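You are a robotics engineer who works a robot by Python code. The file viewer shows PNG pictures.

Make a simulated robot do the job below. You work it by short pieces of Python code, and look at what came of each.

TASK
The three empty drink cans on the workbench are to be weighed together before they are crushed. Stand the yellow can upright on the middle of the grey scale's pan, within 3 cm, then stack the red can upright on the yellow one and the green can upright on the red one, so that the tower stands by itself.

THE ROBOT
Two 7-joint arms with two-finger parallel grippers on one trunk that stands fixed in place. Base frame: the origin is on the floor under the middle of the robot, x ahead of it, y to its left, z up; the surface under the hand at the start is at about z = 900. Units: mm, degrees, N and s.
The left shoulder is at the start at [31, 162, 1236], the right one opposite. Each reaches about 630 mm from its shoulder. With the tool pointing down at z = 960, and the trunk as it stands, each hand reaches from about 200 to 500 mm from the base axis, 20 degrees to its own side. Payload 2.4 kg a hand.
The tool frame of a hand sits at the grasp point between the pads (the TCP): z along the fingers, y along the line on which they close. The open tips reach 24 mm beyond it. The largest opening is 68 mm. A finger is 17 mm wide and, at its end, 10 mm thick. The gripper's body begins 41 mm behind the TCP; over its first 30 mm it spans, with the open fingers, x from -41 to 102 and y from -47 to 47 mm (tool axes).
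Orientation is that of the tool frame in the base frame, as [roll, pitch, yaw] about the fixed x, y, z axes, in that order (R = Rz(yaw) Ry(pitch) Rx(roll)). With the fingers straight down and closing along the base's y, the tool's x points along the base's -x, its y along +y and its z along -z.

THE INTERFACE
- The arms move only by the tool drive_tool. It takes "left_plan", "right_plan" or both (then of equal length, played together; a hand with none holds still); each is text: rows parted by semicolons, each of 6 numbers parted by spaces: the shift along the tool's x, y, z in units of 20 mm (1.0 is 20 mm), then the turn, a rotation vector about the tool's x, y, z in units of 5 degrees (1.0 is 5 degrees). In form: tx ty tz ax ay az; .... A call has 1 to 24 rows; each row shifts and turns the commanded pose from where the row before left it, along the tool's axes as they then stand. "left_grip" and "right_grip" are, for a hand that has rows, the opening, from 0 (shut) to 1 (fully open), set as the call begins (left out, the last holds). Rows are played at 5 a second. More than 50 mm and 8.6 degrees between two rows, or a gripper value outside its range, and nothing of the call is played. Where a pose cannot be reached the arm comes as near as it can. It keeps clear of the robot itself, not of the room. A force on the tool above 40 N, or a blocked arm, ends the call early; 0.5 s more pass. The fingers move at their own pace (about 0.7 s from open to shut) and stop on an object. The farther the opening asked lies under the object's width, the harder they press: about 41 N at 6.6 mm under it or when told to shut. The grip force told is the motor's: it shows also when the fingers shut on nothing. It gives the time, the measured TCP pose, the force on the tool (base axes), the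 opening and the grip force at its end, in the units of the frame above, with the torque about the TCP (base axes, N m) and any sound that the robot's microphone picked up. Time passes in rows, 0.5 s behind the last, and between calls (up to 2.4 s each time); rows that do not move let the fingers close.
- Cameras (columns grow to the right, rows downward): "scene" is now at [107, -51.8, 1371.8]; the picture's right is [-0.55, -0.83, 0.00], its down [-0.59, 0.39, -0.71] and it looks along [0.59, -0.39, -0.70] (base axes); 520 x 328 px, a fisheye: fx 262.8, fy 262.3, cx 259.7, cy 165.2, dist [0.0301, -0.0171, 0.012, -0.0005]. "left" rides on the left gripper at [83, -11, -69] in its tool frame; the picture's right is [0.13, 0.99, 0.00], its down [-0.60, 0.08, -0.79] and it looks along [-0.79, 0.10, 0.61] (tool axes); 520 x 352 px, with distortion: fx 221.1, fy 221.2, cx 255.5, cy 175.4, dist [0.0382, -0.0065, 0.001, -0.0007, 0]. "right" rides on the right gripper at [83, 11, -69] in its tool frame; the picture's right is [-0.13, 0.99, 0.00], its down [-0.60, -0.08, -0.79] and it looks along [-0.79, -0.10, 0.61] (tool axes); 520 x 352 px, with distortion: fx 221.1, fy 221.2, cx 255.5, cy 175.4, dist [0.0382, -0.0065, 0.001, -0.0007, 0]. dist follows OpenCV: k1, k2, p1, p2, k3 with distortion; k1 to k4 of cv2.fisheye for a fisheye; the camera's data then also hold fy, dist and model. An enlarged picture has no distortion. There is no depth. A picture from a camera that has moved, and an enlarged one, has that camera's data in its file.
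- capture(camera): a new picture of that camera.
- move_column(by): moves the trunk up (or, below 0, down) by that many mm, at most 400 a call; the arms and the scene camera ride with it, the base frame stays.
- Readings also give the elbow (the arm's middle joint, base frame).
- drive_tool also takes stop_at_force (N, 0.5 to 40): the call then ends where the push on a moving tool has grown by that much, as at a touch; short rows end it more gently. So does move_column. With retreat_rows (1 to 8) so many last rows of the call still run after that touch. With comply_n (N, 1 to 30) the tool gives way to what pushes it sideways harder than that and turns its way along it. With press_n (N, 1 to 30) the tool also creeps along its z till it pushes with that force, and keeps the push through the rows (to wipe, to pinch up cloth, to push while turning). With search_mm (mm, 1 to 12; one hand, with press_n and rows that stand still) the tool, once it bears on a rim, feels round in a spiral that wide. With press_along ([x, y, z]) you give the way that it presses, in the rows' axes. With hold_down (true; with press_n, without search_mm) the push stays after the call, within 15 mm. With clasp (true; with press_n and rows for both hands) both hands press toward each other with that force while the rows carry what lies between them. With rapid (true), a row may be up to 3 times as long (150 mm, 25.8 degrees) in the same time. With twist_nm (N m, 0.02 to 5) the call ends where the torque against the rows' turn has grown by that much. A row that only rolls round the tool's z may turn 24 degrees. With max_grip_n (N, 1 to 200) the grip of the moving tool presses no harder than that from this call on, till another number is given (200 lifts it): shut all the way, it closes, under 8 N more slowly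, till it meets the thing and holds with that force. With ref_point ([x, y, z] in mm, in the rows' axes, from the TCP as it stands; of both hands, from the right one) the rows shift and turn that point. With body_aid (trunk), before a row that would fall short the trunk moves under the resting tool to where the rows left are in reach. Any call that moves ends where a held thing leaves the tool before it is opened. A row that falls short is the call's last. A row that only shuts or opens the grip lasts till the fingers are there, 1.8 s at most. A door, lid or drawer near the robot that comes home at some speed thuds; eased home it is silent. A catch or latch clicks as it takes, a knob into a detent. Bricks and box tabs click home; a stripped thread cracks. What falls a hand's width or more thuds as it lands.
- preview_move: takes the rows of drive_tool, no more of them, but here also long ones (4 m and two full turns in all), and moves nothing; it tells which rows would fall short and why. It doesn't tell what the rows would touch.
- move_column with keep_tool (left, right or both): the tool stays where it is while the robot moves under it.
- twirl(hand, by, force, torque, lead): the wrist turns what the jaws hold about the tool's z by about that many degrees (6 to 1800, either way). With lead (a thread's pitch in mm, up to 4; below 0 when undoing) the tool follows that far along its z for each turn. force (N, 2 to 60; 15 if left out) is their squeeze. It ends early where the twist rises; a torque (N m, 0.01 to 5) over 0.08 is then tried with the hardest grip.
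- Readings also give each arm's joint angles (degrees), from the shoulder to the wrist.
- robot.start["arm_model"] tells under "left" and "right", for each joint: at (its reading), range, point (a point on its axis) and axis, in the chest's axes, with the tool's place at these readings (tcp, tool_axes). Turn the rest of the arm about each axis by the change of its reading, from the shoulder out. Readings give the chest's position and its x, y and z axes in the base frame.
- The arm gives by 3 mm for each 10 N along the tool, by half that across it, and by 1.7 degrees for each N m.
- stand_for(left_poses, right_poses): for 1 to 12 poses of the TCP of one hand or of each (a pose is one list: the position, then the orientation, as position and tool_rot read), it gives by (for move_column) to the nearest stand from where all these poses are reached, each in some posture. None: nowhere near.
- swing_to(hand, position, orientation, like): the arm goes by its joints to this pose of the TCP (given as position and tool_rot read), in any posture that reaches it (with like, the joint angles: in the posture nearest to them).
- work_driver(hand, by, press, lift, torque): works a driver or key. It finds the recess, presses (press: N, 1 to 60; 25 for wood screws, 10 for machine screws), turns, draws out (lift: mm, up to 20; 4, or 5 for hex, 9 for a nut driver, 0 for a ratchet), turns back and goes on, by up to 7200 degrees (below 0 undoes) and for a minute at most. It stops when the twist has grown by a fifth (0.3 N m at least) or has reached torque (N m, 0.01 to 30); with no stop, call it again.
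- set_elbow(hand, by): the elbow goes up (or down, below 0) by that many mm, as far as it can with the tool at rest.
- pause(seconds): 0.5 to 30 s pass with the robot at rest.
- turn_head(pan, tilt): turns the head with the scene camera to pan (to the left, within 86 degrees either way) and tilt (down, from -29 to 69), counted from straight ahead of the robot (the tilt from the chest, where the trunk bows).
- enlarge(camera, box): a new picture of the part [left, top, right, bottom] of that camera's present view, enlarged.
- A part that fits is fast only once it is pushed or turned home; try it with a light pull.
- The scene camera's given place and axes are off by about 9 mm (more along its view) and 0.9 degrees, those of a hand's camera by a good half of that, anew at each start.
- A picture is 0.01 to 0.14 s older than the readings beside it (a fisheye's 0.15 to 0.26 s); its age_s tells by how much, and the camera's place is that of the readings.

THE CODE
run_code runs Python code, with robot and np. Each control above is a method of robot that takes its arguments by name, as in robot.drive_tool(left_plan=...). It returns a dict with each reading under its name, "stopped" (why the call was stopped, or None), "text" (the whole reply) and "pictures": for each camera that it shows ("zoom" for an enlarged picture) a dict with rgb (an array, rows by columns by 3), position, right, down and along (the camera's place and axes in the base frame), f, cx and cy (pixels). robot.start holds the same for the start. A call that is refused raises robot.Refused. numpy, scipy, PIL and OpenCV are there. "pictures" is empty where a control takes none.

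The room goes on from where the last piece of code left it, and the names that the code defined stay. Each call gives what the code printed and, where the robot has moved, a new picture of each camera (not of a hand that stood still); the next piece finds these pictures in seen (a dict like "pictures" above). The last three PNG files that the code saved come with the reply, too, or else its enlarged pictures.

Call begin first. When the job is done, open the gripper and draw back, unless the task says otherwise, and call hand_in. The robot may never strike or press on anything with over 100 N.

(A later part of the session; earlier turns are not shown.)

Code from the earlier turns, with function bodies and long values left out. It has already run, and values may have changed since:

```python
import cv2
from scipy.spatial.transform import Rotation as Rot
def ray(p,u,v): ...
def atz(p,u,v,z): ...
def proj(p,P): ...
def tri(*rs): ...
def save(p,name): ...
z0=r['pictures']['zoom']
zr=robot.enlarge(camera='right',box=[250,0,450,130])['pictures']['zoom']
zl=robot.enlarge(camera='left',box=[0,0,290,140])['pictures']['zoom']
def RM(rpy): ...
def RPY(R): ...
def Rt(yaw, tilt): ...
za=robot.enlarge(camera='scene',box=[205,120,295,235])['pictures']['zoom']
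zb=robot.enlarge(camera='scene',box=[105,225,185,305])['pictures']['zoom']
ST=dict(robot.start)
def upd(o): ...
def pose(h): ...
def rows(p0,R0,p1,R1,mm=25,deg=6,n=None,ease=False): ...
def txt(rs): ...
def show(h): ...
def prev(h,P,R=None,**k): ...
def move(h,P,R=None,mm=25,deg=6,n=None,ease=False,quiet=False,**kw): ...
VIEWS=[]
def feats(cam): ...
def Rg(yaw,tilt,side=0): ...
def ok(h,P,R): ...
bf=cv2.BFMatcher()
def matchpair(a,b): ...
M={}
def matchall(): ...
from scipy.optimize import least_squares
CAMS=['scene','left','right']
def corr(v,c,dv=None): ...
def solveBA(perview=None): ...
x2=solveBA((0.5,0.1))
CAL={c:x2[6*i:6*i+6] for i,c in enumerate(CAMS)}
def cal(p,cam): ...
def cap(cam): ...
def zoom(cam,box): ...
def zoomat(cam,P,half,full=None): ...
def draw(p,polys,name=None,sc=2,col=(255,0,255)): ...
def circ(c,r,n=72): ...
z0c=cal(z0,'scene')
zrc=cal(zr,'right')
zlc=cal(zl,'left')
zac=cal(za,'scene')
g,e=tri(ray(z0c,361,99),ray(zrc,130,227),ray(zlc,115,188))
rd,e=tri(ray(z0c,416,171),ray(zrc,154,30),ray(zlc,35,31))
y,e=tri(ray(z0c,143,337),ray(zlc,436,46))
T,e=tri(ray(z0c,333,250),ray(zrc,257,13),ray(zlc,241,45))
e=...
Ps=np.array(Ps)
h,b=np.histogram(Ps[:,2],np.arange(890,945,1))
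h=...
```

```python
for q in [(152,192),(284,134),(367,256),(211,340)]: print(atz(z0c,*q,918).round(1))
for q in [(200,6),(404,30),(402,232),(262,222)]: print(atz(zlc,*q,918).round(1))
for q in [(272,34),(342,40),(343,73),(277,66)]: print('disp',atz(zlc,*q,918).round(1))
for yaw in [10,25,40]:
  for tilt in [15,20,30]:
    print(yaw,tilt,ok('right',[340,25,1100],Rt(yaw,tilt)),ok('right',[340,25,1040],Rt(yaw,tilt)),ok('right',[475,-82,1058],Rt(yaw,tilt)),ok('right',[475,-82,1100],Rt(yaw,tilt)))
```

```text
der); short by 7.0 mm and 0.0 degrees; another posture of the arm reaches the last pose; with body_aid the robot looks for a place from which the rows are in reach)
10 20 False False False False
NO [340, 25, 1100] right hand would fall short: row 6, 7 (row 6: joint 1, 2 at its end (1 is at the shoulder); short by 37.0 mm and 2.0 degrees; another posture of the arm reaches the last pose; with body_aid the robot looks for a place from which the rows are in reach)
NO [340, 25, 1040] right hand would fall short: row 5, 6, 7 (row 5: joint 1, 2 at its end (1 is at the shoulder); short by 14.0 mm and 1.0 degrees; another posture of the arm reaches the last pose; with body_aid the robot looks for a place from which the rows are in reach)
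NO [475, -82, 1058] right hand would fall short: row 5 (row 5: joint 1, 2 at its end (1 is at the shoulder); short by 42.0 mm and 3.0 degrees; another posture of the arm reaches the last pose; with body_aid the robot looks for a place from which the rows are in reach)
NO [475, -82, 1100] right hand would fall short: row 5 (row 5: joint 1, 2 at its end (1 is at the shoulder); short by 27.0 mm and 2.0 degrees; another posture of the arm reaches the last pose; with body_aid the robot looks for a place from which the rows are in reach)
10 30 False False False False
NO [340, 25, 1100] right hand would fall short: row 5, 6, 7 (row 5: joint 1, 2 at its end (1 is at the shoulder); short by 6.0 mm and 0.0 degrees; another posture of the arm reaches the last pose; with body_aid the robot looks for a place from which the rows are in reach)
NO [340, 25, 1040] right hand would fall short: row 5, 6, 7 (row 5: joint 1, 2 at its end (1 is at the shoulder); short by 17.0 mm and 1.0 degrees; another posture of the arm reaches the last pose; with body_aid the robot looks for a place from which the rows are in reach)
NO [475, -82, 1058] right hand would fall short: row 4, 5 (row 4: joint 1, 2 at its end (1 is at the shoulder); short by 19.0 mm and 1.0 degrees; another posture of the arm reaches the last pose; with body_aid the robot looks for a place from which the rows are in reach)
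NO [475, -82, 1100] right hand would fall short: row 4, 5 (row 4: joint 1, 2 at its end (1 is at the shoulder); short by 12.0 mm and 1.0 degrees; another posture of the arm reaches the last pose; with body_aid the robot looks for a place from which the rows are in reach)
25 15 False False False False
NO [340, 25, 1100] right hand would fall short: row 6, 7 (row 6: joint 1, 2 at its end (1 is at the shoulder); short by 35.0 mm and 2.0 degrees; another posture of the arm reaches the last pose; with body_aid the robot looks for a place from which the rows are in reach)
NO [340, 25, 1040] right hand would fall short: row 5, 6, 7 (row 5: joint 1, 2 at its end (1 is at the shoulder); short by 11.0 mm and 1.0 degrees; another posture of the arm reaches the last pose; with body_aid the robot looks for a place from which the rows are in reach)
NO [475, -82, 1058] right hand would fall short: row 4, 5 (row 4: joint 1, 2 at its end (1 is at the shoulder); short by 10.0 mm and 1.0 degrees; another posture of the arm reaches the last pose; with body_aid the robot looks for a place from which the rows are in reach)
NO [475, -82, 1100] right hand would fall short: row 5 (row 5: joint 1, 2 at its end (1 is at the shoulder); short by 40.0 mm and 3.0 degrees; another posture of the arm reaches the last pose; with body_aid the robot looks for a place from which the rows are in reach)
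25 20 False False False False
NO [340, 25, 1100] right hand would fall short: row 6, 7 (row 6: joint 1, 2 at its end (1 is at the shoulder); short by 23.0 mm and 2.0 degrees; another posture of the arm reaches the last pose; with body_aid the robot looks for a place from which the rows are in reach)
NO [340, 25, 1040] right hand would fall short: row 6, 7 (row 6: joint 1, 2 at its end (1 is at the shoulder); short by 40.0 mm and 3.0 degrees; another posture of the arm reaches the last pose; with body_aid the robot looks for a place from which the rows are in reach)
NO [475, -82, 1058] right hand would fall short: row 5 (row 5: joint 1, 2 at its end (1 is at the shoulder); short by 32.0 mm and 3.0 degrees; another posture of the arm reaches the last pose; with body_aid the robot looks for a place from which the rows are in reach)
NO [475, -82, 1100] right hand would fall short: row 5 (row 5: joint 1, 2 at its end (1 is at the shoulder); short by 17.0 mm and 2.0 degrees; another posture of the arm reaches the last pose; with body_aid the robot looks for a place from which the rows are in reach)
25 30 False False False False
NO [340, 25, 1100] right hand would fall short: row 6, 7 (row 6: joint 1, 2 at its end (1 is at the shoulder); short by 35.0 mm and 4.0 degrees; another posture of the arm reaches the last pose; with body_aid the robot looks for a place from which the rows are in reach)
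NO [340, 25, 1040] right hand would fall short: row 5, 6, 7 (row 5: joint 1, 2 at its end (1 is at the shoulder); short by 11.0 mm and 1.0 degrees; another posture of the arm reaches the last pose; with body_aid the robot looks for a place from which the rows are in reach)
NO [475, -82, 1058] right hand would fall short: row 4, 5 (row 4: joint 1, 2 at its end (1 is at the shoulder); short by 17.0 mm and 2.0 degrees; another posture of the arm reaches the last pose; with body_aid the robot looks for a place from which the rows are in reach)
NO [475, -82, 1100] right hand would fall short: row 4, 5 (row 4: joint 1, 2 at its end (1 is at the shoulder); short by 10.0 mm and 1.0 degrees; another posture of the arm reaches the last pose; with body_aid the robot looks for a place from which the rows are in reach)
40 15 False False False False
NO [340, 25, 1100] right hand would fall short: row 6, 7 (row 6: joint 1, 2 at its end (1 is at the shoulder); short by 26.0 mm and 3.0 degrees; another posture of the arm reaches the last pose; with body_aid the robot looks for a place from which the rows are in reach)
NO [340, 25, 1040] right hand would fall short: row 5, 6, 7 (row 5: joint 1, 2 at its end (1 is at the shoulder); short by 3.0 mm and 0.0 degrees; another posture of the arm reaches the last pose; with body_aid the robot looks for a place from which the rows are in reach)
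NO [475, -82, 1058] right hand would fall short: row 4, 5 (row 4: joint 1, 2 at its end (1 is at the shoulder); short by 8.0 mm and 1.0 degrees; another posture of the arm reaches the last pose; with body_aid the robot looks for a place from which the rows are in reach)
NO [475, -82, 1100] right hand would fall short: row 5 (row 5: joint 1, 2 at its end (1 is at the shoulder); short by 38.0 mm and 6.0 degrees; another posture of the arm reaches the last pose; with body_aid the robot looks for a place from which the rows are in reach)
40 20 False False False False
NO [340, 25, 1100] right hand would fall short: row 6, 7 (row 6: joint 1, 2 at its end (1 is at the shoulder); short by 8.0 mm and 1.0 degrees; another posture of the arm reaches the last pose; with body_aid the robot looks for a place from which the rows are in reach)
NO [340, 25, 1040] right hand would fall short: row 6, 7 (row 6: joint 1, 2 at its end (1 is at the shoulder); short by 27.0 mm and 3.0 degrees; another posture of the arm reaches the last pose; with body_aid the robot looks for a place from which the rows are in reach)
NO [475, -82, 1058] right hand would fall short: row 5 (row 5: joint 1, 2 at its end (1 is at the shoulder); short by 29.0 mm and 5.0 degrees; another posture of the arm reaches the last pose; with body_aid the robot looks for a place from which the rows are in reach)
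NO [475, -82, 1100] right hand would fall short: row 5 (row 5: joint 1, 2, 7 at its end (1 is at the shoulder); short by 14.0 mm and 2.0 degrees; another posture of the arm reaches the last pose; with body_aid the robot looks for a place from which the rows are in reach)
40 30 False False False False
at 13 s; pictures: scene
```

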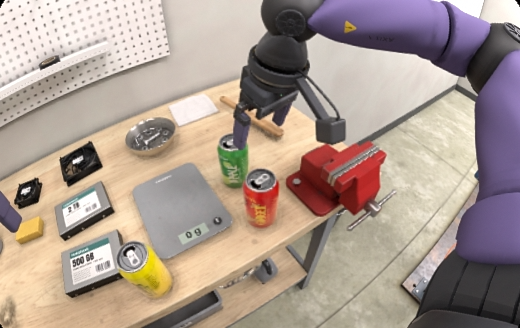

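```python
AM=robot.start['arm_model']
def chest(dz=0):
    return np.array(ST['chest position'],float)+[0,0,dz],np.array(ST['chest axes'],float).T
def fk(h,q,dz=0,full=False):
    m=AM[h];R=np.eye(3);t=np.zeros(3);pts=[]
    for i in range(7):
        a=np.array(m['axis'][i]);a=a/np.linalg.norm(a);p=np.array(m['point'][i])
        pts.append(R@p+t)
        Ri=Rot.from_rotvec(a*np.radians(q[i]-m['at'][i])).as_matrix()
        t=t+R@(p-Ri@p);R=R@Ri
    c,C=chest(dz)
    P=C@(R@np.array(m['tcp'])+t)+c;Q=C@R@np.array(m['tool_axes']).T
    if full: return P,Q,[C@x+c for x in pts]
    return P,Q
for h in ['left','right']:
    P,Q=fk(h,ST[h+'_joint angles']);print(P.round(1),RPY(Q).round(1),ST[h+'_position'],ST[h+'_tool_rot'])
def ik(h,P,R,q0,dz=0,w=0.02):
    rg=np.array(AM[h]['range']);mid=rg.mean(1);half=(rg[:,1]-rg[:,0])/2
    def res(q):
        p,Q=fk(h,q,dz)
        return np.r_[p-P,np.degrees(Rot.from_matrix(Q@R.T).as_rotvec())*3,((q-mid)/half)**3*w*50]
    s=least_squares(res,np.clip(q0,rg[:,0]+1,rg[:,1]-1),bounds=(rg[:,0],rg[:,1]),max_nfev=60)
    r=res(s.x);return s.x,np.linalg.norm(r[:6]),np.min(np.minimum(s.x-rg[:,0],rg[:,1]-s.x))
rng=np.random.default_rng(0);rg=np.array(AM['right']['range'])
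for nm,P,R,dz in [('y',[340,25,1040],Rt(25,20),0),('s1',[475,-82,1058],Rt(10,20),0),('r',[365,-221,1040],Rt(0,20),0),('g',[481,-231,1040],Rt(-5,20),0)]:
    sols=[]
    for k in range(12):
        q,e,m=ik('right',np.array(P),R,rng.uniform(rg[:,0],rg[:,1]),dz)
        if e<2 and not any(np.abs(q-s).max()<10 for s in sols):
            sols.append(q);print(nm,q.round(0),round(m),fk('right',q,dz,True)[2][3].round(0))
```

```text
[ 322.5  132.7 1229.5] [179.9   0.3 155.2] [328.0, 131.2, 1228.4] [179.9, 0.1, 155.0]
[ 355.8 -216.5 1151.2] [ 179.7   15.5 -169.9] [360.6, -217.1, 1150.4] [179.6, 15.3, -170.0]
y [ 115.   11. -124.  110.   80.  -50.   78.] 23 [ 257. -185. 1313.]
y [  96.   19. -103.  110. -111.   70. -109.] 34 [ 265. -215. 1244.]
y [ 83.  20. -89. 110.  62. -82.  66.] 33 [ 261. -220. 1199.]
s1 [ 87.  26. -86.  76.  72. -75.  41.] 40 [ 256. -243. 1217.]
s1 [ 54. -23.  15.  76. 156. 103. 164.] 0 [ 220.  -75. 1117.]
s1 [  94.   26.  -98.   76. -101.   68. -137.] 35 [ 257. -242. 1239.]
r [-49. 128.  29. 116.  79. -44.  63.] 17 [ 168. -342. 1318.]
r [129. -22. 147. 116. -81. -38. -92.] 0 [ 227.  -87. 1354.]
r [ 76.  67. -80. 116.  66. -75.  52.] 28 [ 145. -371. 1207.]
g [ 90.  44. -97.  73.  79. -65.  37.] 50 [ 220. -309. 1227.]
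g [  89.   44.  -95.   73. -102.   66. -143.] 29 [ 220. -309. 1225.]
g [107. -19. 127.  73.  82.  50. 133.] 4 [ 260. -103. 1279.]
g [ 81.  44. -80.  73.  70. -73.  35.] 42 [ 218. -308. 1203.]
g [ 72. -23.  65.  73. 126.  84. 142.] 0 [ 250.  -92. 1168.]
g [-66. 147.  37.  73. 110. -43.  35.] 0 [ 232. -279. 1294.]
g [105. -20. 124.  73. -96. -52. -48.] 3 [ 260.  -99. 1274.]
at 13 s; pictures: none, as the robot has not moved
```

```python
_ok=ok
def ok(h,P,R,v=True):
    p0,R0=pose(h);rs=rows(p0,R0,P,R,mm=30,deg=8)
    t=robot.preview_move(**{h+'_plan':txt(rs)})['text']
    if 'every row is in reach' not in t:
        if v: print('NO',P,t[:160])
        return False
    return True
if ok('right',[380,-260,1230],Rt(5,20)): move('right',[380,-260,1230],Rt(5,20))
qa=np.array(ST['right_joint angles'])
qb,e,m=ik('right',np.array([400,-260,1230]),Rt(0,20),np.array([90,50,-90,100,-100,66,-130.]));print(qb.round(0),e,m)
for a in np.linspace(0,1,9):
    P,Q,pts=fk('right',qa+(qb-qa)*a,full=True);print(P.round(0),RPY(Q).round(0),pts[3].round(0))
```

```text
right p [383.5, -259.8, 1229.4] rot [-179.7, 19.8, -174.6] F [-0.4, -0.6, 1.2] open 68.1 0.1 q [-39.0, 118.7, 61.7, 97.9, -76.0, 84.6, -152.4] elb [128.5, -362.2, 1331.6] stop None
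  err [ 3.5  0.2 -0.6] [-0.3   0.17  0.3 ]
[ 121.   59.  -95.   91.  -85.   93. -148.] 0.0051995880300625035 22.184688319804337
[ 377. -259. 1231.] [-180.   20. -175.] [ 129. -361. 1330.]
[ 353. -329. 1241.] [179.  22. 172.] [  86. -378. 1326.]
[ 328. -376. 1229.] [174.  22. 161.] [  56. -392. 1303.]
[ 317. -392. 1202.] [167.  19. 155.] [  46. -399. 1272.]
[ 326. -379. 1176.] [161.  16. 154.] [  57. -401. 1244.]
[ 348. -346. 1165.] [158.  15. 159.] [  85. -396. 1229.]
[ 372. -307. 1171.] [160.  15. 166.] [ 118. -386. 1235.]
[ 391. -274. 1194.] [168.  17. 174.] [ 146. -371. 1262.]
[ 400. -260. 1230.] [180.  20. 180.] [ 159. -354. 1305.]
at 15 s; pictures: scene, right
```

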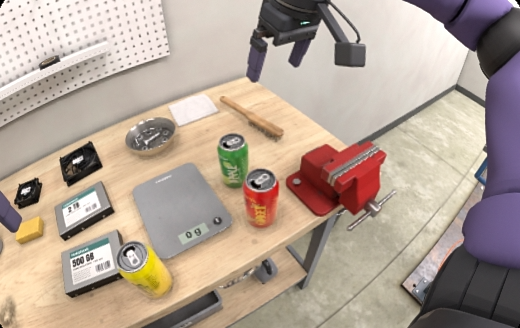

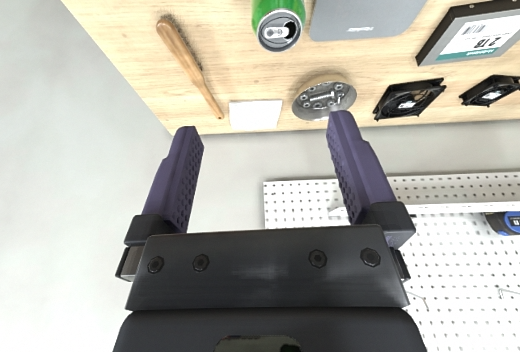

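```python
o=upd(robot.swing_to(hand='right',position=[400,-260,1230],orientation=[float(a) for a in RPY(Rt(0,20))],like=[float(a) for a in qb]));show('right');print(o['text'][:300])
for yaw in [-30,-45,-60]:
    print(yaw,ok('left',[380,200,1200],Rt(yaw,20)))
for yaw in [10,25]:
    print(yaw,ok('right',[340,25,1100],Rt(yaw,20)),ok('right',[340,25,1040],Rt(yaw,20)),ok('right',[475,-82,1058],Rt(yaw,20)),ok('right',[475,-82,1100],Rt(yaw,20)))
```

```text
right p [400.9, -260.1, 1230.5] rot [179.9, 20.0, 179.9] F [-0.4, -0.1, -0.1] open 68.1 0.0 q [120.2, 60.0, -91.4, 92.6, -86.2, 94.8, -147.0] elb [157.1, -354.4, 1299.8] stop None
clock: 19.0
left_position: [327.8, 131.7, 1230.3]
left_tool_rot: [179.9, 0.1, 155.0]
left_contact_force: [0.1, -0.1, -0.3]
left_ft_torque: [-0.01, -0.01, 0.04]
left_opening: 68.0
left_grip_force: 0.0
left_joint angles: [118.7, 42.6, -85.9, 100.7, -66.6, 107.0, -142.6]
left_elbow: [204.1, 304.9, 1324
-30 True
NO [380, 200, 1200] left hand would fall short: row 4 (row 4: joint 7 at its end (1 is at the shoulder); short by 21.0 mm and 6.0 degrees; another posture of the arm reaches the la
-45 False
NO [380, 200, 1200] left hand would fall short: row 4, 5, 6 (row 4: the arm would meet the robot's body; short by 11.0 mm and 5.0 degrees; another posture of the arm reaches the la
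-60 False
10 True True True True
25 True True True True
at 19 s; pictures: scene, right
```

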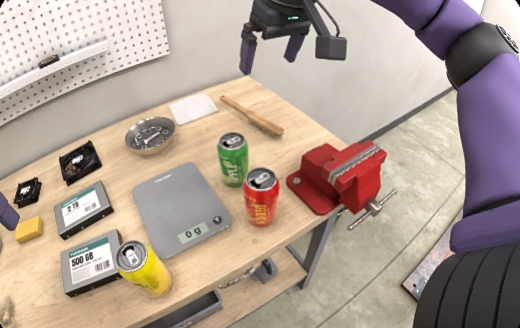

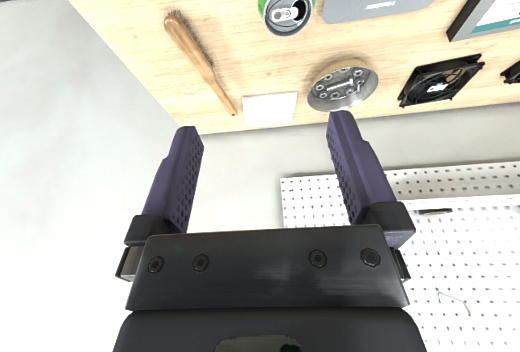

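```python
def Rside(yaw,down=0):
    z=np.array([np.cos(np.radians(yaw))*np.cos(np.radians(down)),np.sin(np.radians(yaw))*np.cos(np.radians(down)),-np.sin(np.radians(down))])
    x=np.array([-np.sin(np.radians(yaw)),np.cos(np.radians(yaw)),0]);return np.stack([x,np.cross(z,x),z],1)
rgl=np.array(AM['left']['range'])
qa=np.array(ST['left_joint angles']);print(qa)
for nm,P,R in [('a',[420,200,1130],Rside(-30,10)),('b',[400,200,1130],Rt(-75,25)),('c',[400,220,1130],Rside(-45,10))]:
    sols=[]
    for k in range(10):
        q,e,m=ik('left',np.array(P),R,rng.uniform(rgl[:,0],rgl[:,1]) if k else qa)
        if e<2 and m>8 and not any(np.abs(q-s).max()<10 for s in sols):
            sols.append(q);print(nm,q.round(0),round(m),fk('left',q,0,True)[2][3].round(0))
print(ok('left',[420,200,1130],Rside(-30,10)),ok('left',[420,200,1230],Rside(-30,10)))
```

```text
[ 118.7   42.6  -85.9  100.7  -66.6  107.  -142.6]
a [ 41.  78. -51. 117.  18.  -8. -31.] 27 [  88.  392. 1188.]
a [  12.   36.    8.  117.   66.  -48. -110.] 27 [  88.  304. 1047.]
a [  11.   47.    1.  117. -112.   37.   77.] 27 [  80.  336. 1074.]
b [129. -14. 133.  87.  70.  80.  49.] 9 [ 233.  122. 1358.]
b [102.  58. -92.  87. -67.  78. 133.] 37 [ 177.  352. 1256.]
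b [-51. 128.  47.  87. 134. -63. -57.] 15 [ 174.  338. 1315.]
c [ 31.  81. -40. 107. -16.  22.   2.] 37 [  74.  396. 1197.]
c [  9.  69.  -8. 107. -51.  30.  30.] 37 [  68.  384. 1146.]
NO [420, 200, 1130] left hand would fall short: row 13, 14, 15 (row 13: joint 3, 5, 7 at its end (1 is at the shoulder); short by 9.0 mm and 7.0 degrees; another posture of the arm
NO [420, 200, 1230] left hand would fall short: row 8, 10, 11, 12, 13, 14, 15 (row 8: joint 7 at its end (1 is at the shoulder); short by 9.0 mm and 8.0 degrees; another posture of
False False
at 19 s; pictures: scene
```

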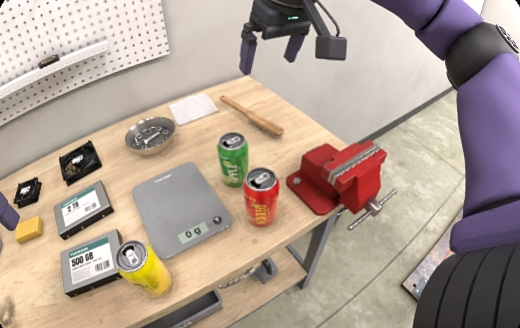

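```python
Pl=np.array([420,200,1230]);Rl=Rside(-30,10)
qb,e,m=ik('left',Pl,Rl,np.array([45,70,-55,117,10,-8,-31.]));print(qb.round(0),e,m)
for a in np.linspace(0,1,9):
    P,Q,pts=fk('left',qa+(qb-qa)*a,full=True);print(P.round(0),(P+Q@[100,-11,-69]).round(0),pts[3].round(0))
upd(robot.turn_head(pan=25,tilt=40))
```

```text
[ 58.  80. -46. 120.  70. -23. -70.] 0.0016506099420583473 23.965908437968764
[ 323.  132. 1229.] [ 227.  164. 1298.] [ 204.  305. 1320.]
[ 296.   82. 1227.] [ 211.  133. 1298.] [ 202.  320. 1295.]
[ 279.   48. 1259.] [ 206.  113. 1332.] [ 195.  335. 1271.]
[ 285.   40. 1307.] [ 226.  116. 1382.] [ 183.  348. 1251.]
[ 314.   57. 1347.] [ 273.  146. 1420.] [ 168.  360. 1234.]
[ 357.   93. 1361.] [ 336.  195. 1425.] [ 150.  371. 1221.]
[ 399.  136. 1342.] [ 392.  249. 1387.] [ 131.  380. 1214.]
[ 424.  174. 1294.] [ 420.  294. 1316.] [ 111.  388. 1211.]
[ 420.  200. 1230.] [ 410.  322. 1231.] [  92.  394. 1214.]
at 21 s; pictures: scene
```

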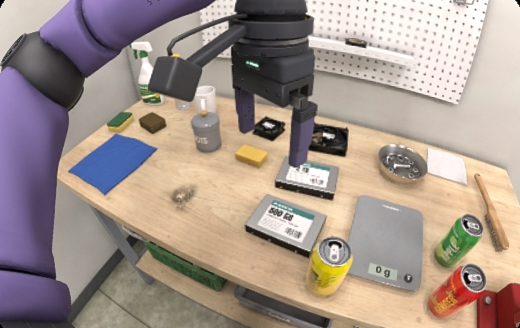

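```python
feats('scene')
o=upd(robot.swing_to(hand='left',position=[420,200,1230],orientation=[float(a) for a in RPY(Rl)],like=[float(a) for a in qb]));show('left')
upd(robot.turn_head(pan=-5,tilt=42))
if ok('left',[420,220,1130],Rside(-45,10)): move('left',[420,220,1130],Rside(-45,10))
upd(robot.pause(seconds=0.5));feats('left');feats('scene');feats('right')
```

```text
9 scene 4061
left p [419.5, 198.8, 1229.9] rot [100.1, 0.0, 59.9] F [-0.1, -0.1, 1.0] open 68.0 0.0 q [64.0, 81.9, -52.0, 121.6, 68.5, -21.9, -66.9] elb [86.4, 397.6, 1222.1] stop None
left p [421.9, 220.4, 1129.4] rot [99.9, 0.0, 44.9] F [0.0, -0.1, -0.1] open 68.0 0.1 q [24.8, 72.3, -27.3, 102.3, 141.8, -26.8, -161.0] elb [83.5, 385.4, 1168.9] stop None
  err [ 1.9  0.4 -0.6] [-0.07 -0.07 -0.1 ]
10 left 2219
11 scene 4742
12 right 1988
at 27 s; pictures: scene, left, 218_zoom.png, 219_zoom.png, 220_zoom.png
```

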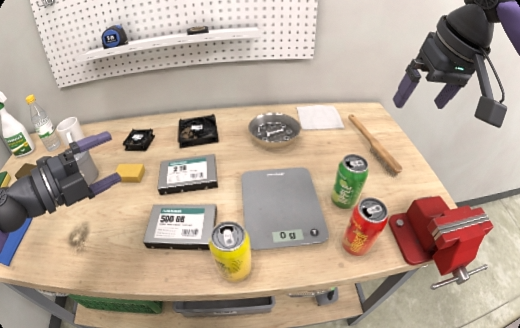

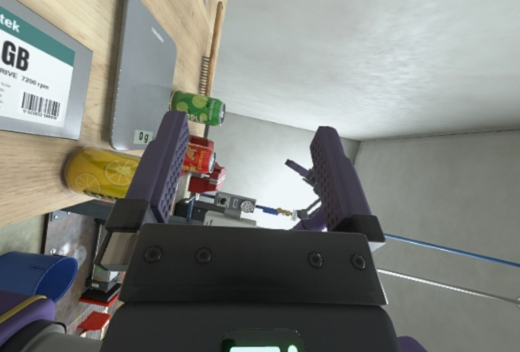

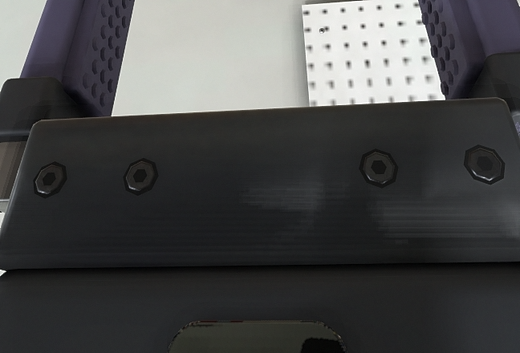

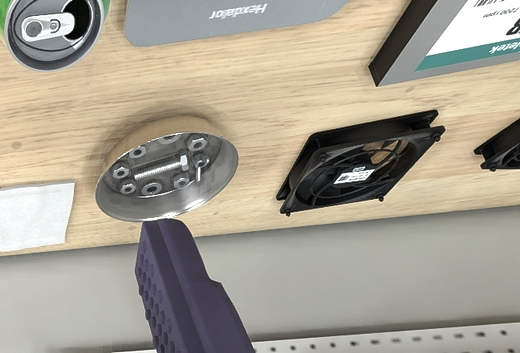

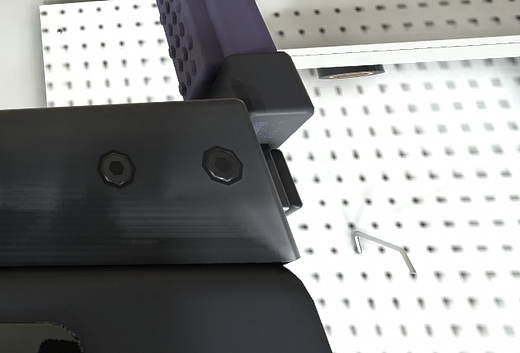

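```python
if ok('left',[380,200,1045],Rside(-30,10)): move('left',[380,200,1045],Rside(-30,10))
upd(robot.pause(seconds=0.5));feats('left')
matchall();x2=solveBA((0.5,0.08));CAL={c:x2[6*i:6*i+6] for i,c in enumerate(CAMS)}
zy=zoomat('left',[347,28,985],60)
save(np.rot90(zy['rgb']).copy(),'y.png')
```

```text
left p [378.8, 200.1, 1045.8] rot [99.7, 0.0, 59.8] F [0.0, 0.4, -0.3] open 68.0 0.2 q [-6.5, 65.3, -16.3, 116.9, 128.1, 1.5, -162.0] elb [37.6, 374.8, 1128.1] stop None
  err [-1.2  0.1  0.8] [-0.15 -0.26 -0.2 ]
13 left 2312
med 0.2167878835539565 cost 3150.0807430415825
scene [-5.08  1.12  8.61 -0.5  -0.06  0.98] [0.54 0.62 0.77 0.07 0.08 0.07]
left [ 0.01  1.51  1.15 -0.53  0.26  0.17] [0.54 0.52 0.74 0.07 0.08 0.07]
right [-3.22  2.97  3.85  0.19 -0.08 -0.26] [0.6  0.6  0.55 0.06 0.07 0.06]
[[ 0.03  0.04 -0.22  0.02 -0.01  0.02]
 [ 0.25  0.38 -0.07 -0.02  0.02  0.05]
 [-0.08 -0.14  0.26  0.01 -0.02 -0.  ]
 [ 0.66  0.21 -0.52  0.01  0.01  0.  ]
 [-0.39 -0.06  0.49 -0.01  0.01  0.01]
 [-0.59 -0.11  0.28  0.04 -0.01  0.05]
 [ 0.18  0.11  0.13 -0.02  0.06 -0.02]
 [-0.03 -0.24 -0.6  -0.03  0.07  0.02]
 [-0.18 -0.13  0.07 -0.02 -0.01 -0.  ]
 [ 0.09 -0.09  0.07 -0.   -0.   -0.05]
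 [-0.17 -0.84  0.05 -0.06 -0.04 -0.04]
 [-0.03  0.11  0.13 -0.    0.01  0.02]
 [ 0.04  0.19  0.22 -0.02 -0.07 -0.03]
 [ 0.22  0.59 -0.27  0.07 -0.01 -0.  ]]
at 30 s; pictures: scene, left, y.png
```

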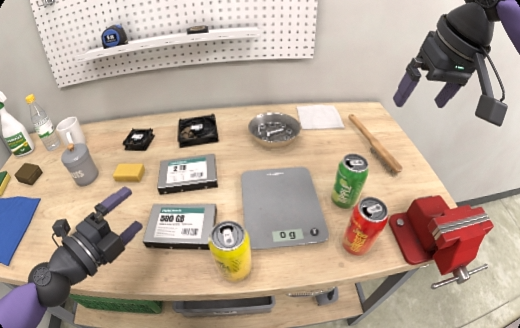

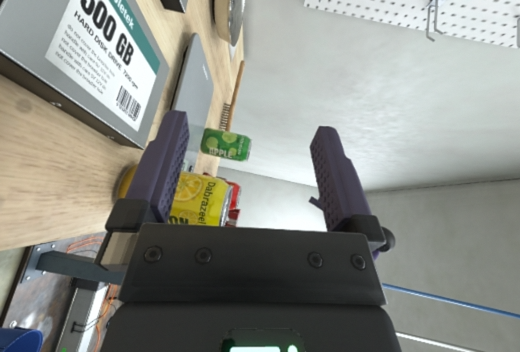

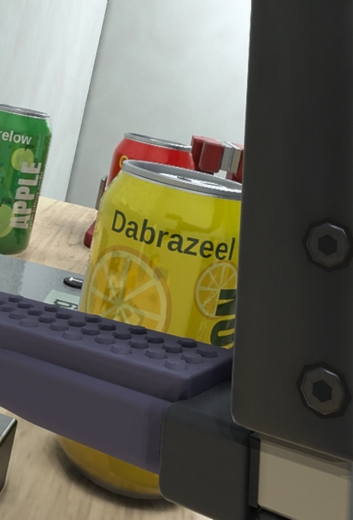

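```python
if ok('left',[335,205,1045],Rside(-36,10)): move('left',[335,205,1045],Rside(-36,10))
upd(robot.pause(seconds=0.5))
def sil(p,c,r):
    # the two silhouette points of a level circle (centre c) seen from the camera
    d=p['position'][:2]-c[:2];D=np.linalg.norm(d);a=np.arctan2(d[1],d[0]);b=np.arccos(min(r/D,1))
    return [np.array(c)+r*np.array([np.cos(a+s*b),np.sin(a+s*b),0]) for s in (-1,1)]
PROF=[(0,27),(3,27),(3.5,26.5),(15,33),(112,33),(122,24)]
def canpolys(p,top,prof=None):
    prof=prof or PROF;top=np.array(top,float)
    S=[sil(p,top-[0,0,h],r) for h,r in prof]
    return [circ(top,27),[s[0] for s in S],[s[1] for s in S]]
zy=zoomat('left',[347,28,1005],38);zg=zoomat('left',[488,-231,965],32)
save(np.rot90(draw(zy,canpolys(zy,[347,28.4,1022.5]))).copy(),'y.png')
save(np.rot90(draw(zg,canpolys(zg,[487.8,-230.7,1022.5]))).copy(),'g.png')
```

```text
left p [333.7, 208.0, 1045.0] rot [100.2, -0.1, 54.1] F [-0.2, 0.0, 0.0] open 68.0 0.0 q [-27.7, 56.2, 8.2, 121.2, 122.4, -15.1, -162.6] elb [-13.7, 364.1, 1111.9] stop None
  err [-1.3  3.   0. ] [0.2 0.1 0.1]
at 31 s; pictures: scene, left, y.png, g.png
```

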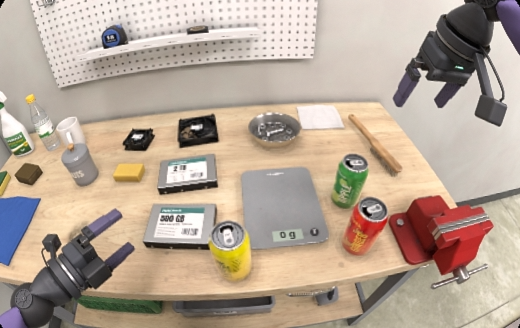

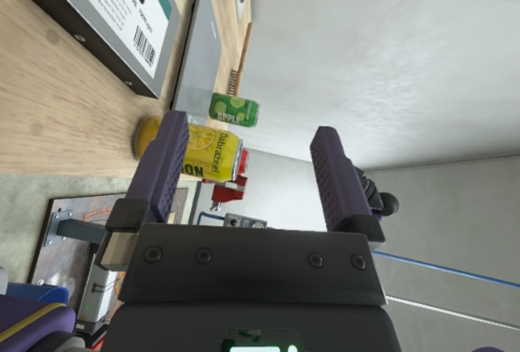

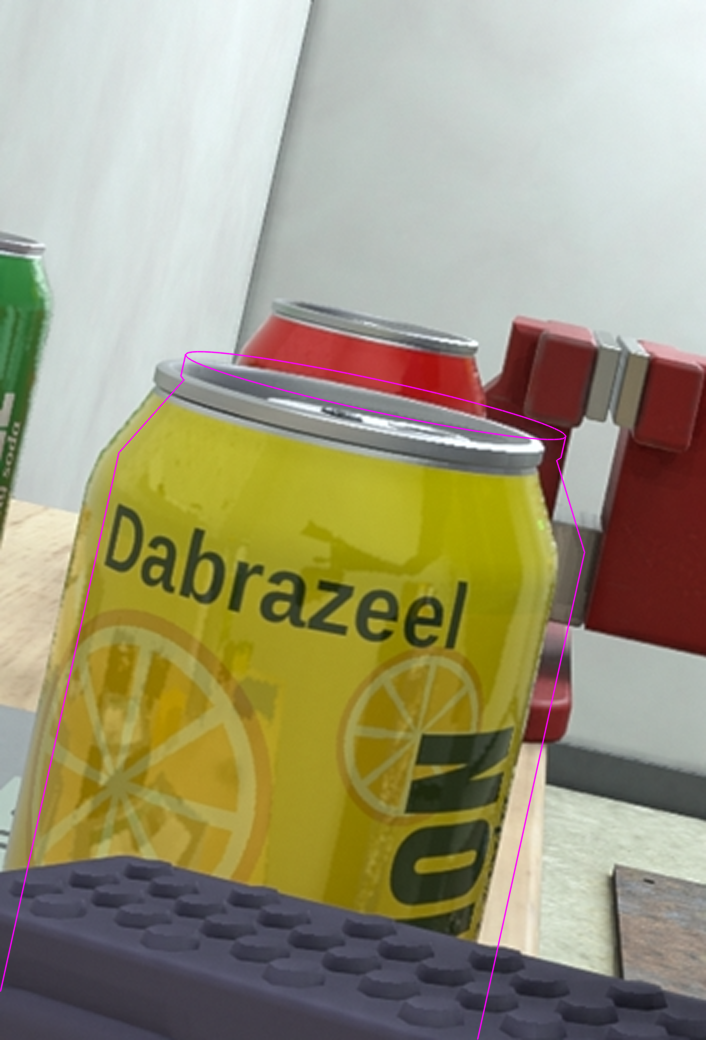

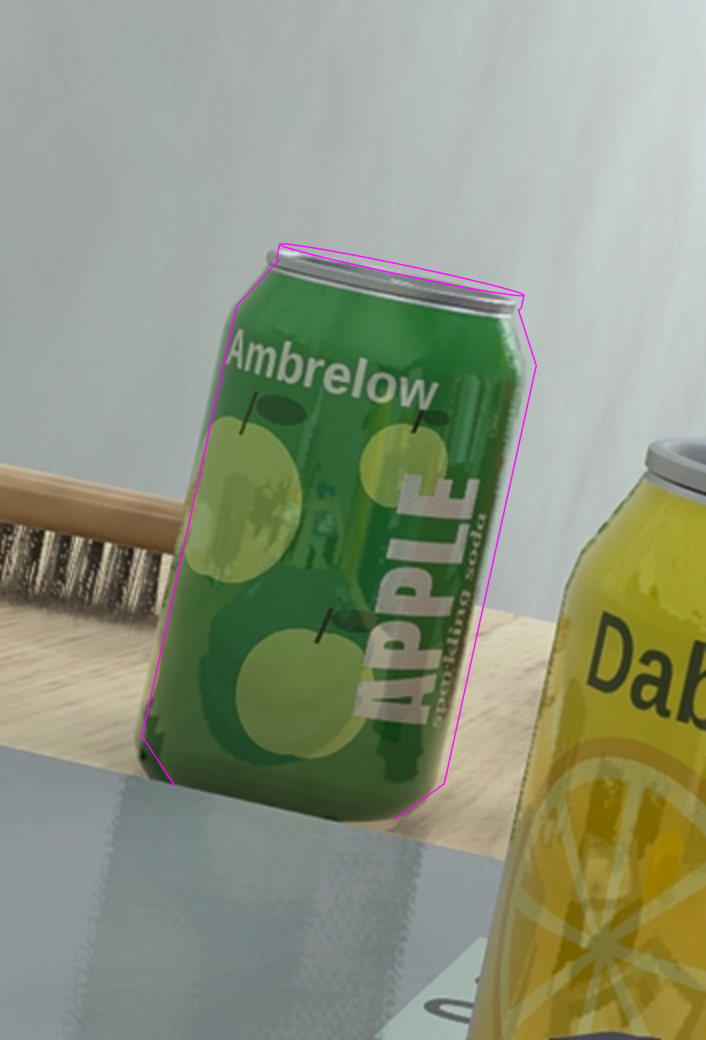

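```python
from scipy.ndimage import map_coordinates,gaussian_filter
def model_pts(p,x,parts,hr=(22,105)):
    top=np.array(x[:3]);lean=np.array([x[3],x[4],0]) if len(x)>3 else np.zeros(3)  # lean: bottom minus top
    P=[];N=[]
    if 'b' in parts or 'l' in parts or 'r' in parts:
        for h in np.linspace(hr[0],hr[1],30):
            c=top-[0,0,h]+lean*h/122
            for k,s in enumerate(sil(p,c,RB)):
                if 'b' in parts or 'lr'[k] in parts: P.append(s);N.append(s+[0,0,1])
    if 't' in parts:
        d=p['position'][:2]-top[:2];a0=np.arctan2(d[1],d[0])+np.pi
        for a in a0+np.radians(np.linspace(-95,95,40)):
            e=np.array([np.cos(a),np.sin(a),0]);dirv=top+e*27-p['position'];dirv/=np.linalg.norm(dirv)
            t=np.array([-np.sin(a),np.cos(a),0]);n=np.cross(t,dirv);n/=np.linalg.norm(n)
            if n@(e+[0,0,1])<0:n=-n
            s=top+e*(RR-0.9)-[0,0,0.9]+0.9*n;s=s+[0,0,(lean@e)*RR/122];P.append(s);N.append(s+t)
    return proj(p,np.array(P)),proj(p,np.array(N))
RB=33.0;RR=27.2
def edges(p,x,parts,wmm,hr):
    uv,un=model_pts(p,x,parts,hr);t=un-uv;t/=np.linalg.norm(t,axis=1)[:,None];n=np.c_[-t[:,1],t[:,0]]
    sc=p['f']/np.linalg.norm(np.array(x[:3])-p['position']);w=max(2,wmm*sc)
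    if 'lab' not in p: p['lab']=gaussian_filter(cv2.cvtColor(p['rgb'],cv2.COLOR_RGB2LAB).astype(float),(0.8,0.8,0))
    s=np.arange(-w,w+.01,0.25);G=0
    for ch,wt in zip(range(3),(0.6,1.5,1.5)):
        v=0
        for k in (-2,0,2):
            q=uv[:,None]+n[:,None]*s[None,:,None]+t[:,None]*k
            v=v+map_coordinates(p['lab'][...,ch],[q[...,1],q[...,0]],order=1,mode='nearest')/3
        G=G+(np.gradient(v,axis=1)*4*wt)**2
    G=np.sqrt(G);i=G.argmax(1);Hh,W=p['rgb'].shape[:2]
    e=uv+n*s[i][:,None]
    good=(G.max(1)>2.5)&(i>0)&(i<len(s)-1)&(e[:,0]>3)&(e[:,0]<W-4)&(e[:,1]>3)&(e[:,1]<Hh-4)
    return e,n,good,sc
def fitcan(obs,x0,ws=(4,2.5,1.2),prior=None,name=None):
    x=np.array(x0,float);x0=x.copy()
    prior=np.array(prior if prior is not None else [20]*len(x),float)
    obs=[tuple(o)+((22,105),)*(3-len(o)) for o in obs]
    for w in ws:
        E=[edges(p,x,pt,w,hr) for p,pt,hr in obs]
        def res(x,raw=False):
            r=[(((model_pts(p,x,pt,hr)[0]-e)*n).sum(1)/sc)[g] for (p,pt,hr),(e,n,g,sc) in zip(obs,E)]
            return r if raw else np.r_[np.concatenate(r),(x-x0)/prior*0.5]
        x=least_squares(res,x,loss='soft_l1',f_scale=0.25,x_scale=1,diff_step=None).x
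    print('fit',x.round(2),[(len(r),round(float(np.median(abs(r))),2) if len(r) else None) for r in res(x,True)])
    if name:
        ims=[]
        for (p,pt,hr),(e,n,g,sc) in zip(obs,E):
            im=p['rgb'].copy()
            for u in model_pts(p,x,pt,hr)[0]: cv2.circle(im,tuple(np.round(u*16).astype(int)),14,(255,0,255),-1,cv2.LINE_AA,4)
            for u in e[g]: cv2.circle(im,tuple(np.round(u*16).astype(int)),8,(0,255,255),-1,cv2.LINE_AA,4)
            c=np.zeros((520,520,3),np.uint8);c[:im.shape[0],:im.shape[1]]=im[:520,:520];ims.append(c)
        save(np.hstack(ims),name)
    return x
f=cap('scene')
sy=zoomat('scene',[347,28,975],40,f);sr=zoomat('scene',[371,-221,970],38,f);sg=zoomat('scene',[488,-231,970],35,f)
zbc=cal(zb,'scene');zac=cal(za,'scene');zrc=cal(zr,'right');zlc=cal(zl,'left')
Y=fitcan([(sy,'bt'),(zy,'bt',(20,65)),(zlc,'t'),(zbc,'bt')],[350,27,1021.5],name='y.png')
G=fitcan([(sg,'bt'),(zg,'bt'),(zlc,'bt'),(zrc,'bt')],[489,-231,1021.5],name='g.png')
RD=fitcan([(sr,'bt'),(zac,'bt'),(zlc,'t'),(zrc,'t')],[372,-221,1021.5],name='r.png')
```

```text
fit [ 349.87   29.25 1020.49] [(89, 0.15), (100, 0.36), (26, 1.05), (92, 0.19)]
fit [ 489.92 -230.56 1020.22] [(87, 0.43), (87, 0.32), (76, 0.9), (87, 0.55)]
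fit [ 370.65 -221.44 1019.14] [(96, 0.3), (80, 0.49), (19, 0.48), (30, 0.37)]
at 31 s; pictures: none, as the robot has not moved
```

View /workdir/runs/start0/y.png

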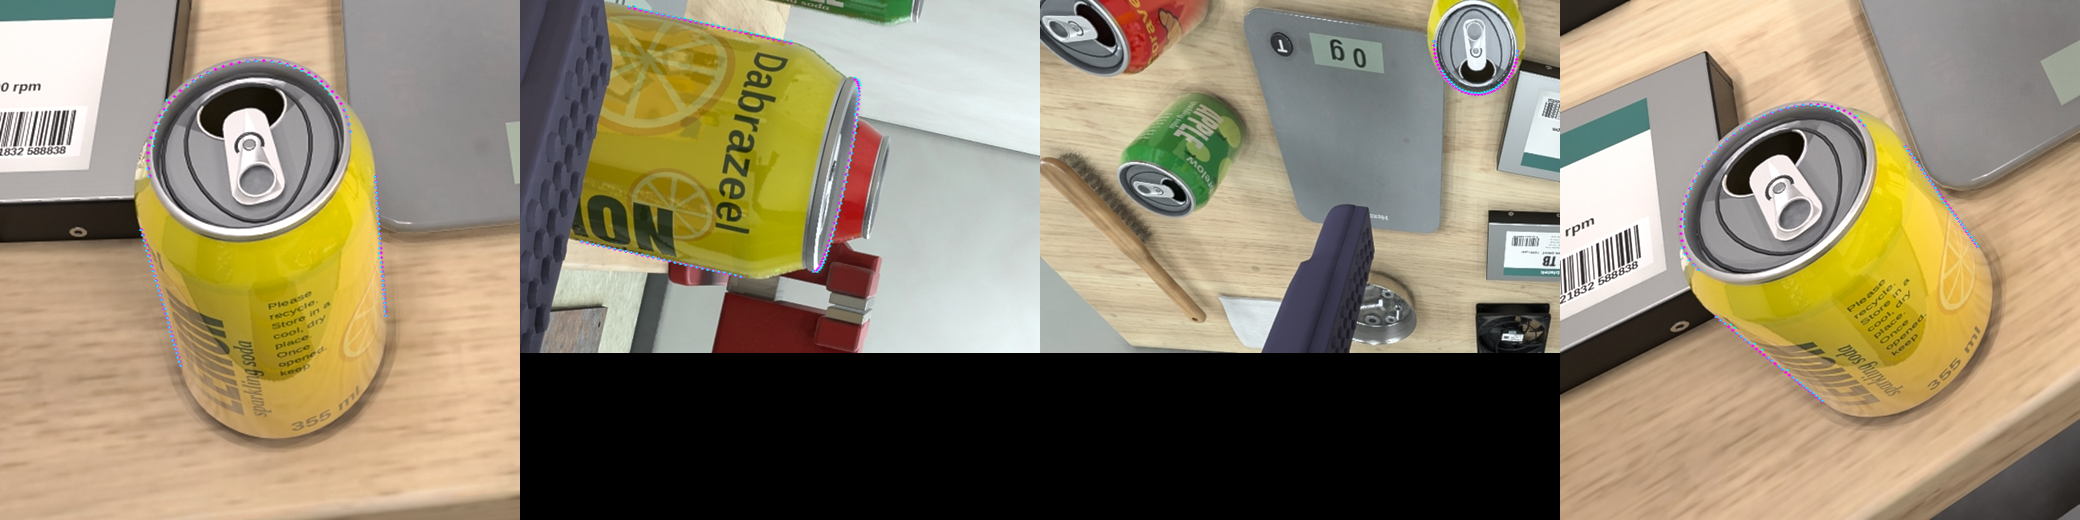

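View /workdir/runs/start0/g.png

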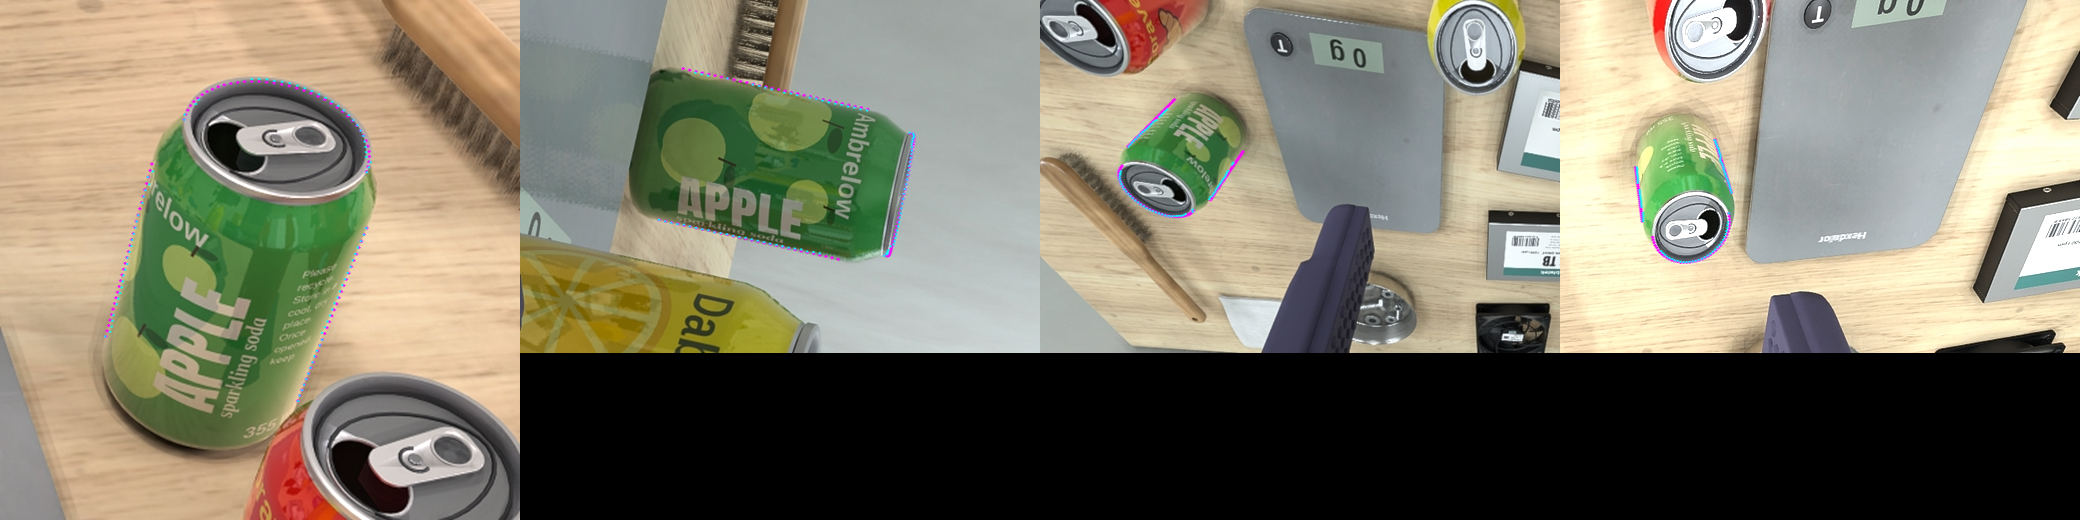

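```python
TILT=18
def grasp_tcp(top,R,zc=19.3): return np.array(top[:3])-[0,0,1.5]-zc*R[:,2]
def rel(h,d,n=None,mm=10,still=0,**kw):
    p0,R0=pose(h);rs=rows(p0,R0,p0+np.array(d,float),R0,mm=mm,n=n)+[[0]*6]*still
    o=upd(robot.drive_tool(**{h+'_plan':txt(rs)},**kw));show(h)
    for l in o['text'].split('\n'):
        if 'sound' in l or 'short' in l or 'stop' in l: print('  !',l)
    return o
Ry=Rt(20,TILT);Ytop=np.array([Y[0],Y[1],1020.7]);Py=grasp_tcp(Ytop,Ry);print(Py)
if ok('right',Py+[0,0,110],Ry): move('right',Py+[0,0,110],Ry)
if ok('right',Py+[0,0,30],Ry): move('right',Py+[0,0,30],Ry,mm=12,ease=True)
upd(robot.pause(seconds=0.5));show('right')
```

```text
[ 344.26152629   27.20913394 1037.55539076]
right p [343.3, 25.3, 1149.0] rot [-179.8, 17.9, -159.8] F [-0.6, 0.0, 0.2] open 68.1 0.0 q [110.0, 18.3, -91.9, 106.0, -90.0, 82.2, -111.5] elb [253.2, -212.7, 1308.0] stop None
  err [-1.  -1.9  1.4] [-0.21  0.03  0.14]
right p [344.3, 29.4, 1066.3] rot [179.8, 18.1, -159.9] F [0.7, 0.6, 1.1] open 68.1 0.1 q [100.8, 17.2, -101.3, 108.2, -102.9, 73.3, -106.1] elb [266.8, -208.8, 1265.6] stop None
  err [ 0.   2.2 -1.3] [ 0.21 -0.03  0.16]
right p [344.2, 29.4, 1066.5] rot [179.8, 17.9, -160.1] F [0.9, 0.1, 0.2] open 68.1 0.1 q [100.8, 17.3, -101.3, 108.2, -102.9, 73.3, -106.1] elb [266.8, -208.8, 1265.6] stop None
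at 37 s; pictures: scene, right
```

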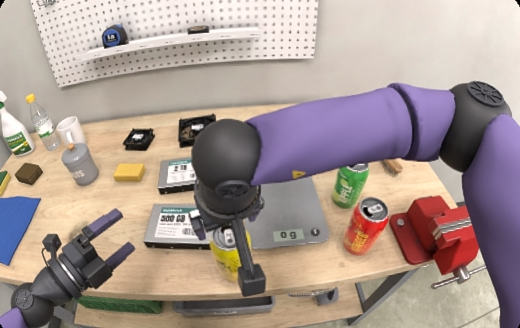

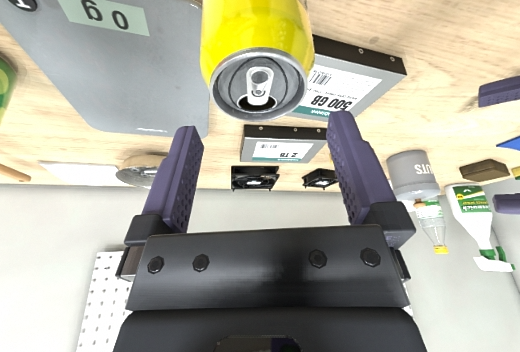

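```python
MOUNT={}
for h,t in [('right',[83.3,10.9,-69]),('left',[83.3,-10.9,-69])]:
    Rs=Rot.from_matrix([v['tcp'][1].T@v['R'] for v in VIEWS if v['cam']==h]).mean().as_matrix()
    print(h,np.mean([v['tcp'][1].T@(v['pos']-v['tcp'][0]) for v in VIEWS if v['cam']==h],0))
    MOUNT[h]=(np.array(t,float),Rs)
def tcp_from_cam(p,h='right'):
    # p is a calibrated picture: undo the correction, then the nominal mount
    Rc=np.stack([p['right'],p['down'],p['along']],1);c=CAL[h]
    Rn=Rc@Rot.from_rotvec(np.radians(c[3:6])).as_matrix().T;pn=p['position']-Rn@c[:3]
    R=Rn@MOUNT[h][1].T;return pn-R@MOUNT[h][0],R
def fingers(P,R,w):
    polys=[]
    for sgn in [-1,1]:
        polys.append([P+R@np.array(q) for q in [(8.5,sgn*w/2,-20),(8.5,sgn*w/2,23.3),(-8.5,sgn*w/2,23.3),(-8.5,sgn*w/2,-20)]])
    return polys
hz=zoom('right',[160,0,360,200])
Yh=fitcan([(hz,'bt',(20,80))],Ytop,name='h.png')
P,R=tcp_from_cam(hz);print(P,RPY(R),'want',grasp_tcp(Yh,R),'delta',grasp_tcp(Yh,R)-P)
draw(hz,canpolys(hz,Yh)+fingers(P,R,68),'h.png')
zy=zoomat('left',[347,28,1025],42)
save(np.rot90(draw(zy,canpolys(zy,Ytop)+fingers(P,R,68))).copy(),'y.png')
```

```text
right [ 83.87520628  10.81205903 -68.91172621]
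left [ 83.56412932 -11.09088294 -68.66976498]
fit [ 351.15   29.54 1021.16] [(70, 0.12)]
[ 344.99139291   28.0821318  1067.1106409 ] [ 179.85361866   17.89665513 -160.0044541 ] want [ 345.59045863   27.46957675 1038.02947295] delta [  0.59906573  -0.61255505 -29.08116795]
at 37 s; pictures: h.png, y.png
```

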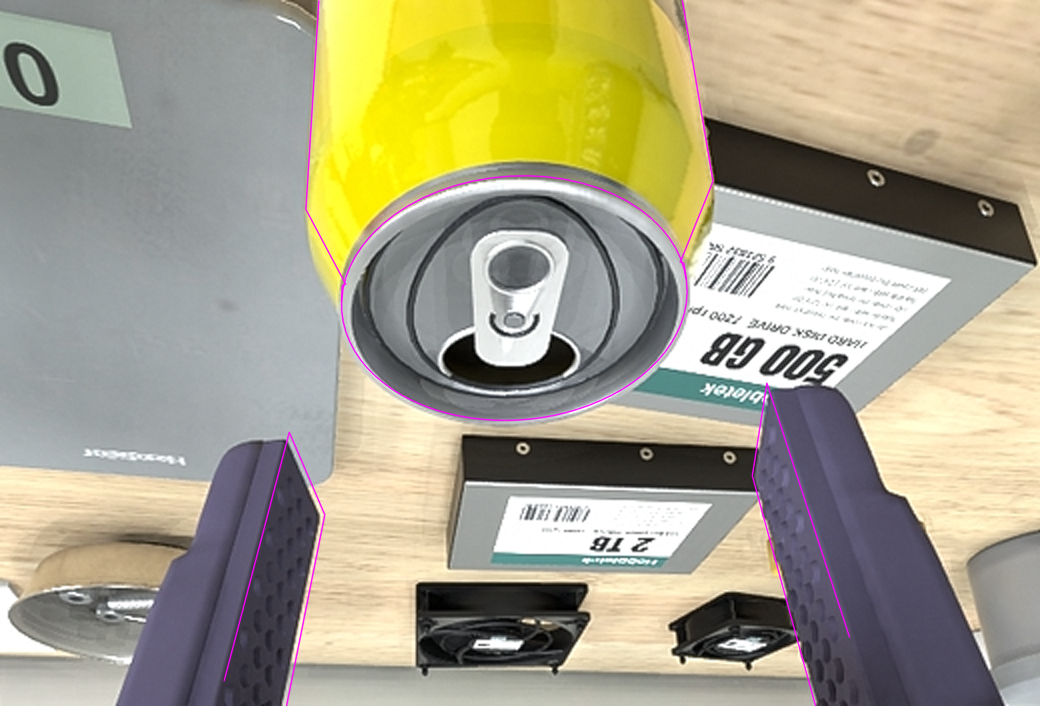

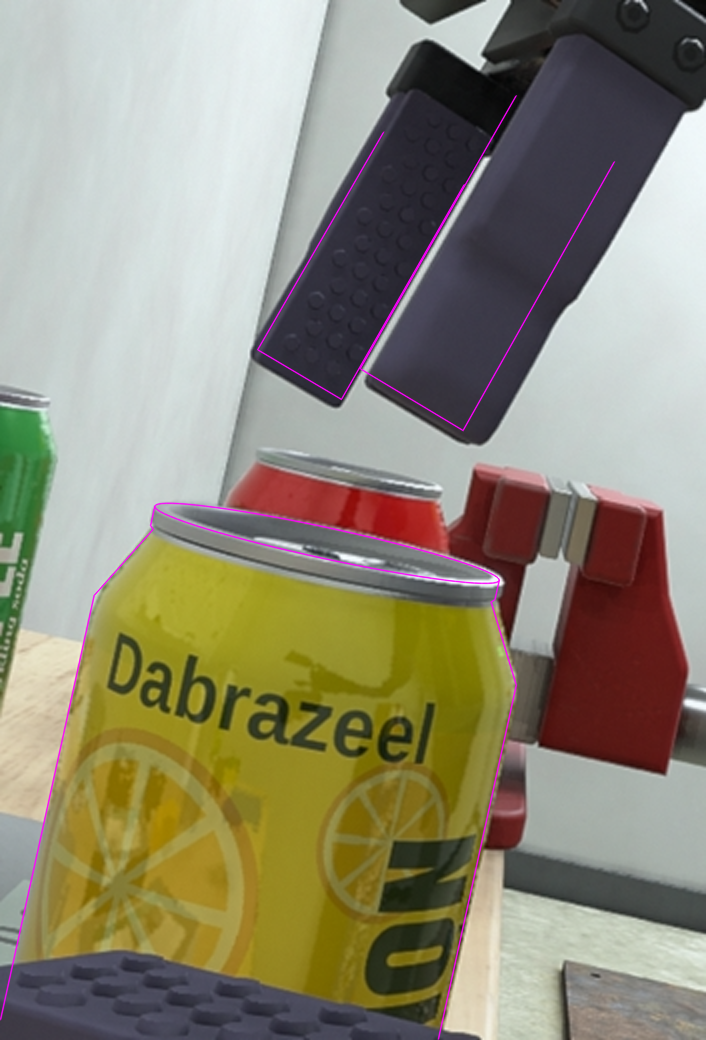

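```python
rel('right',[0.3,-0.8,-28.8],mm=5,still=2)
def inhand(x0=None,name='h.png',w=68,lean=False,box=[160,0,360,200]):
    hz=zoom('right',box);P,R=tcp_from_cam(hz)
    x=P+19.3*R[:,2]+[0,0,1.5] if x0 is None else np.array(x0)
    x=fitcan([(hz,'bt',(20,70))],x)
    print('can top in tool',(R.T@(x[:3]-P)).round(2),'delta',(grasp_tcp(x,R)-P).round(2),'tcp',P.round(1))
    if name: draw(hz,canpolys(hz,x)+fingers(P,R,w),name)
    return x,P,R
x,P,R=inhand()
zy=zoomat('left',[347,28,1015],38)
save(np.rot90(draw(zy,canpolys(zy,Ytop)+fingers(P,R,68))).copy(),'y.png')
```

```text
right p [345.9, 27.5, 1037.9] rot [179.8, 17.9, -160.1] F [0.0, -0.4, 0.3] open 68.1 0.0 q [97.1, 16.9, -104.2, 107.4, -107.7, 70.7, -104.9] elb [267.9, -206.9, 1246.6] stop None
fit [ 350.37   28.49 1022.09] [(95, 0.19)]
can top in tool [-1.08  0.77 16.96] delta [0.03 0.82 1.07] tcp [ 344.8   25.6 1037.9]
at 38 s; pictures: scene, right, h.png, y.png
```

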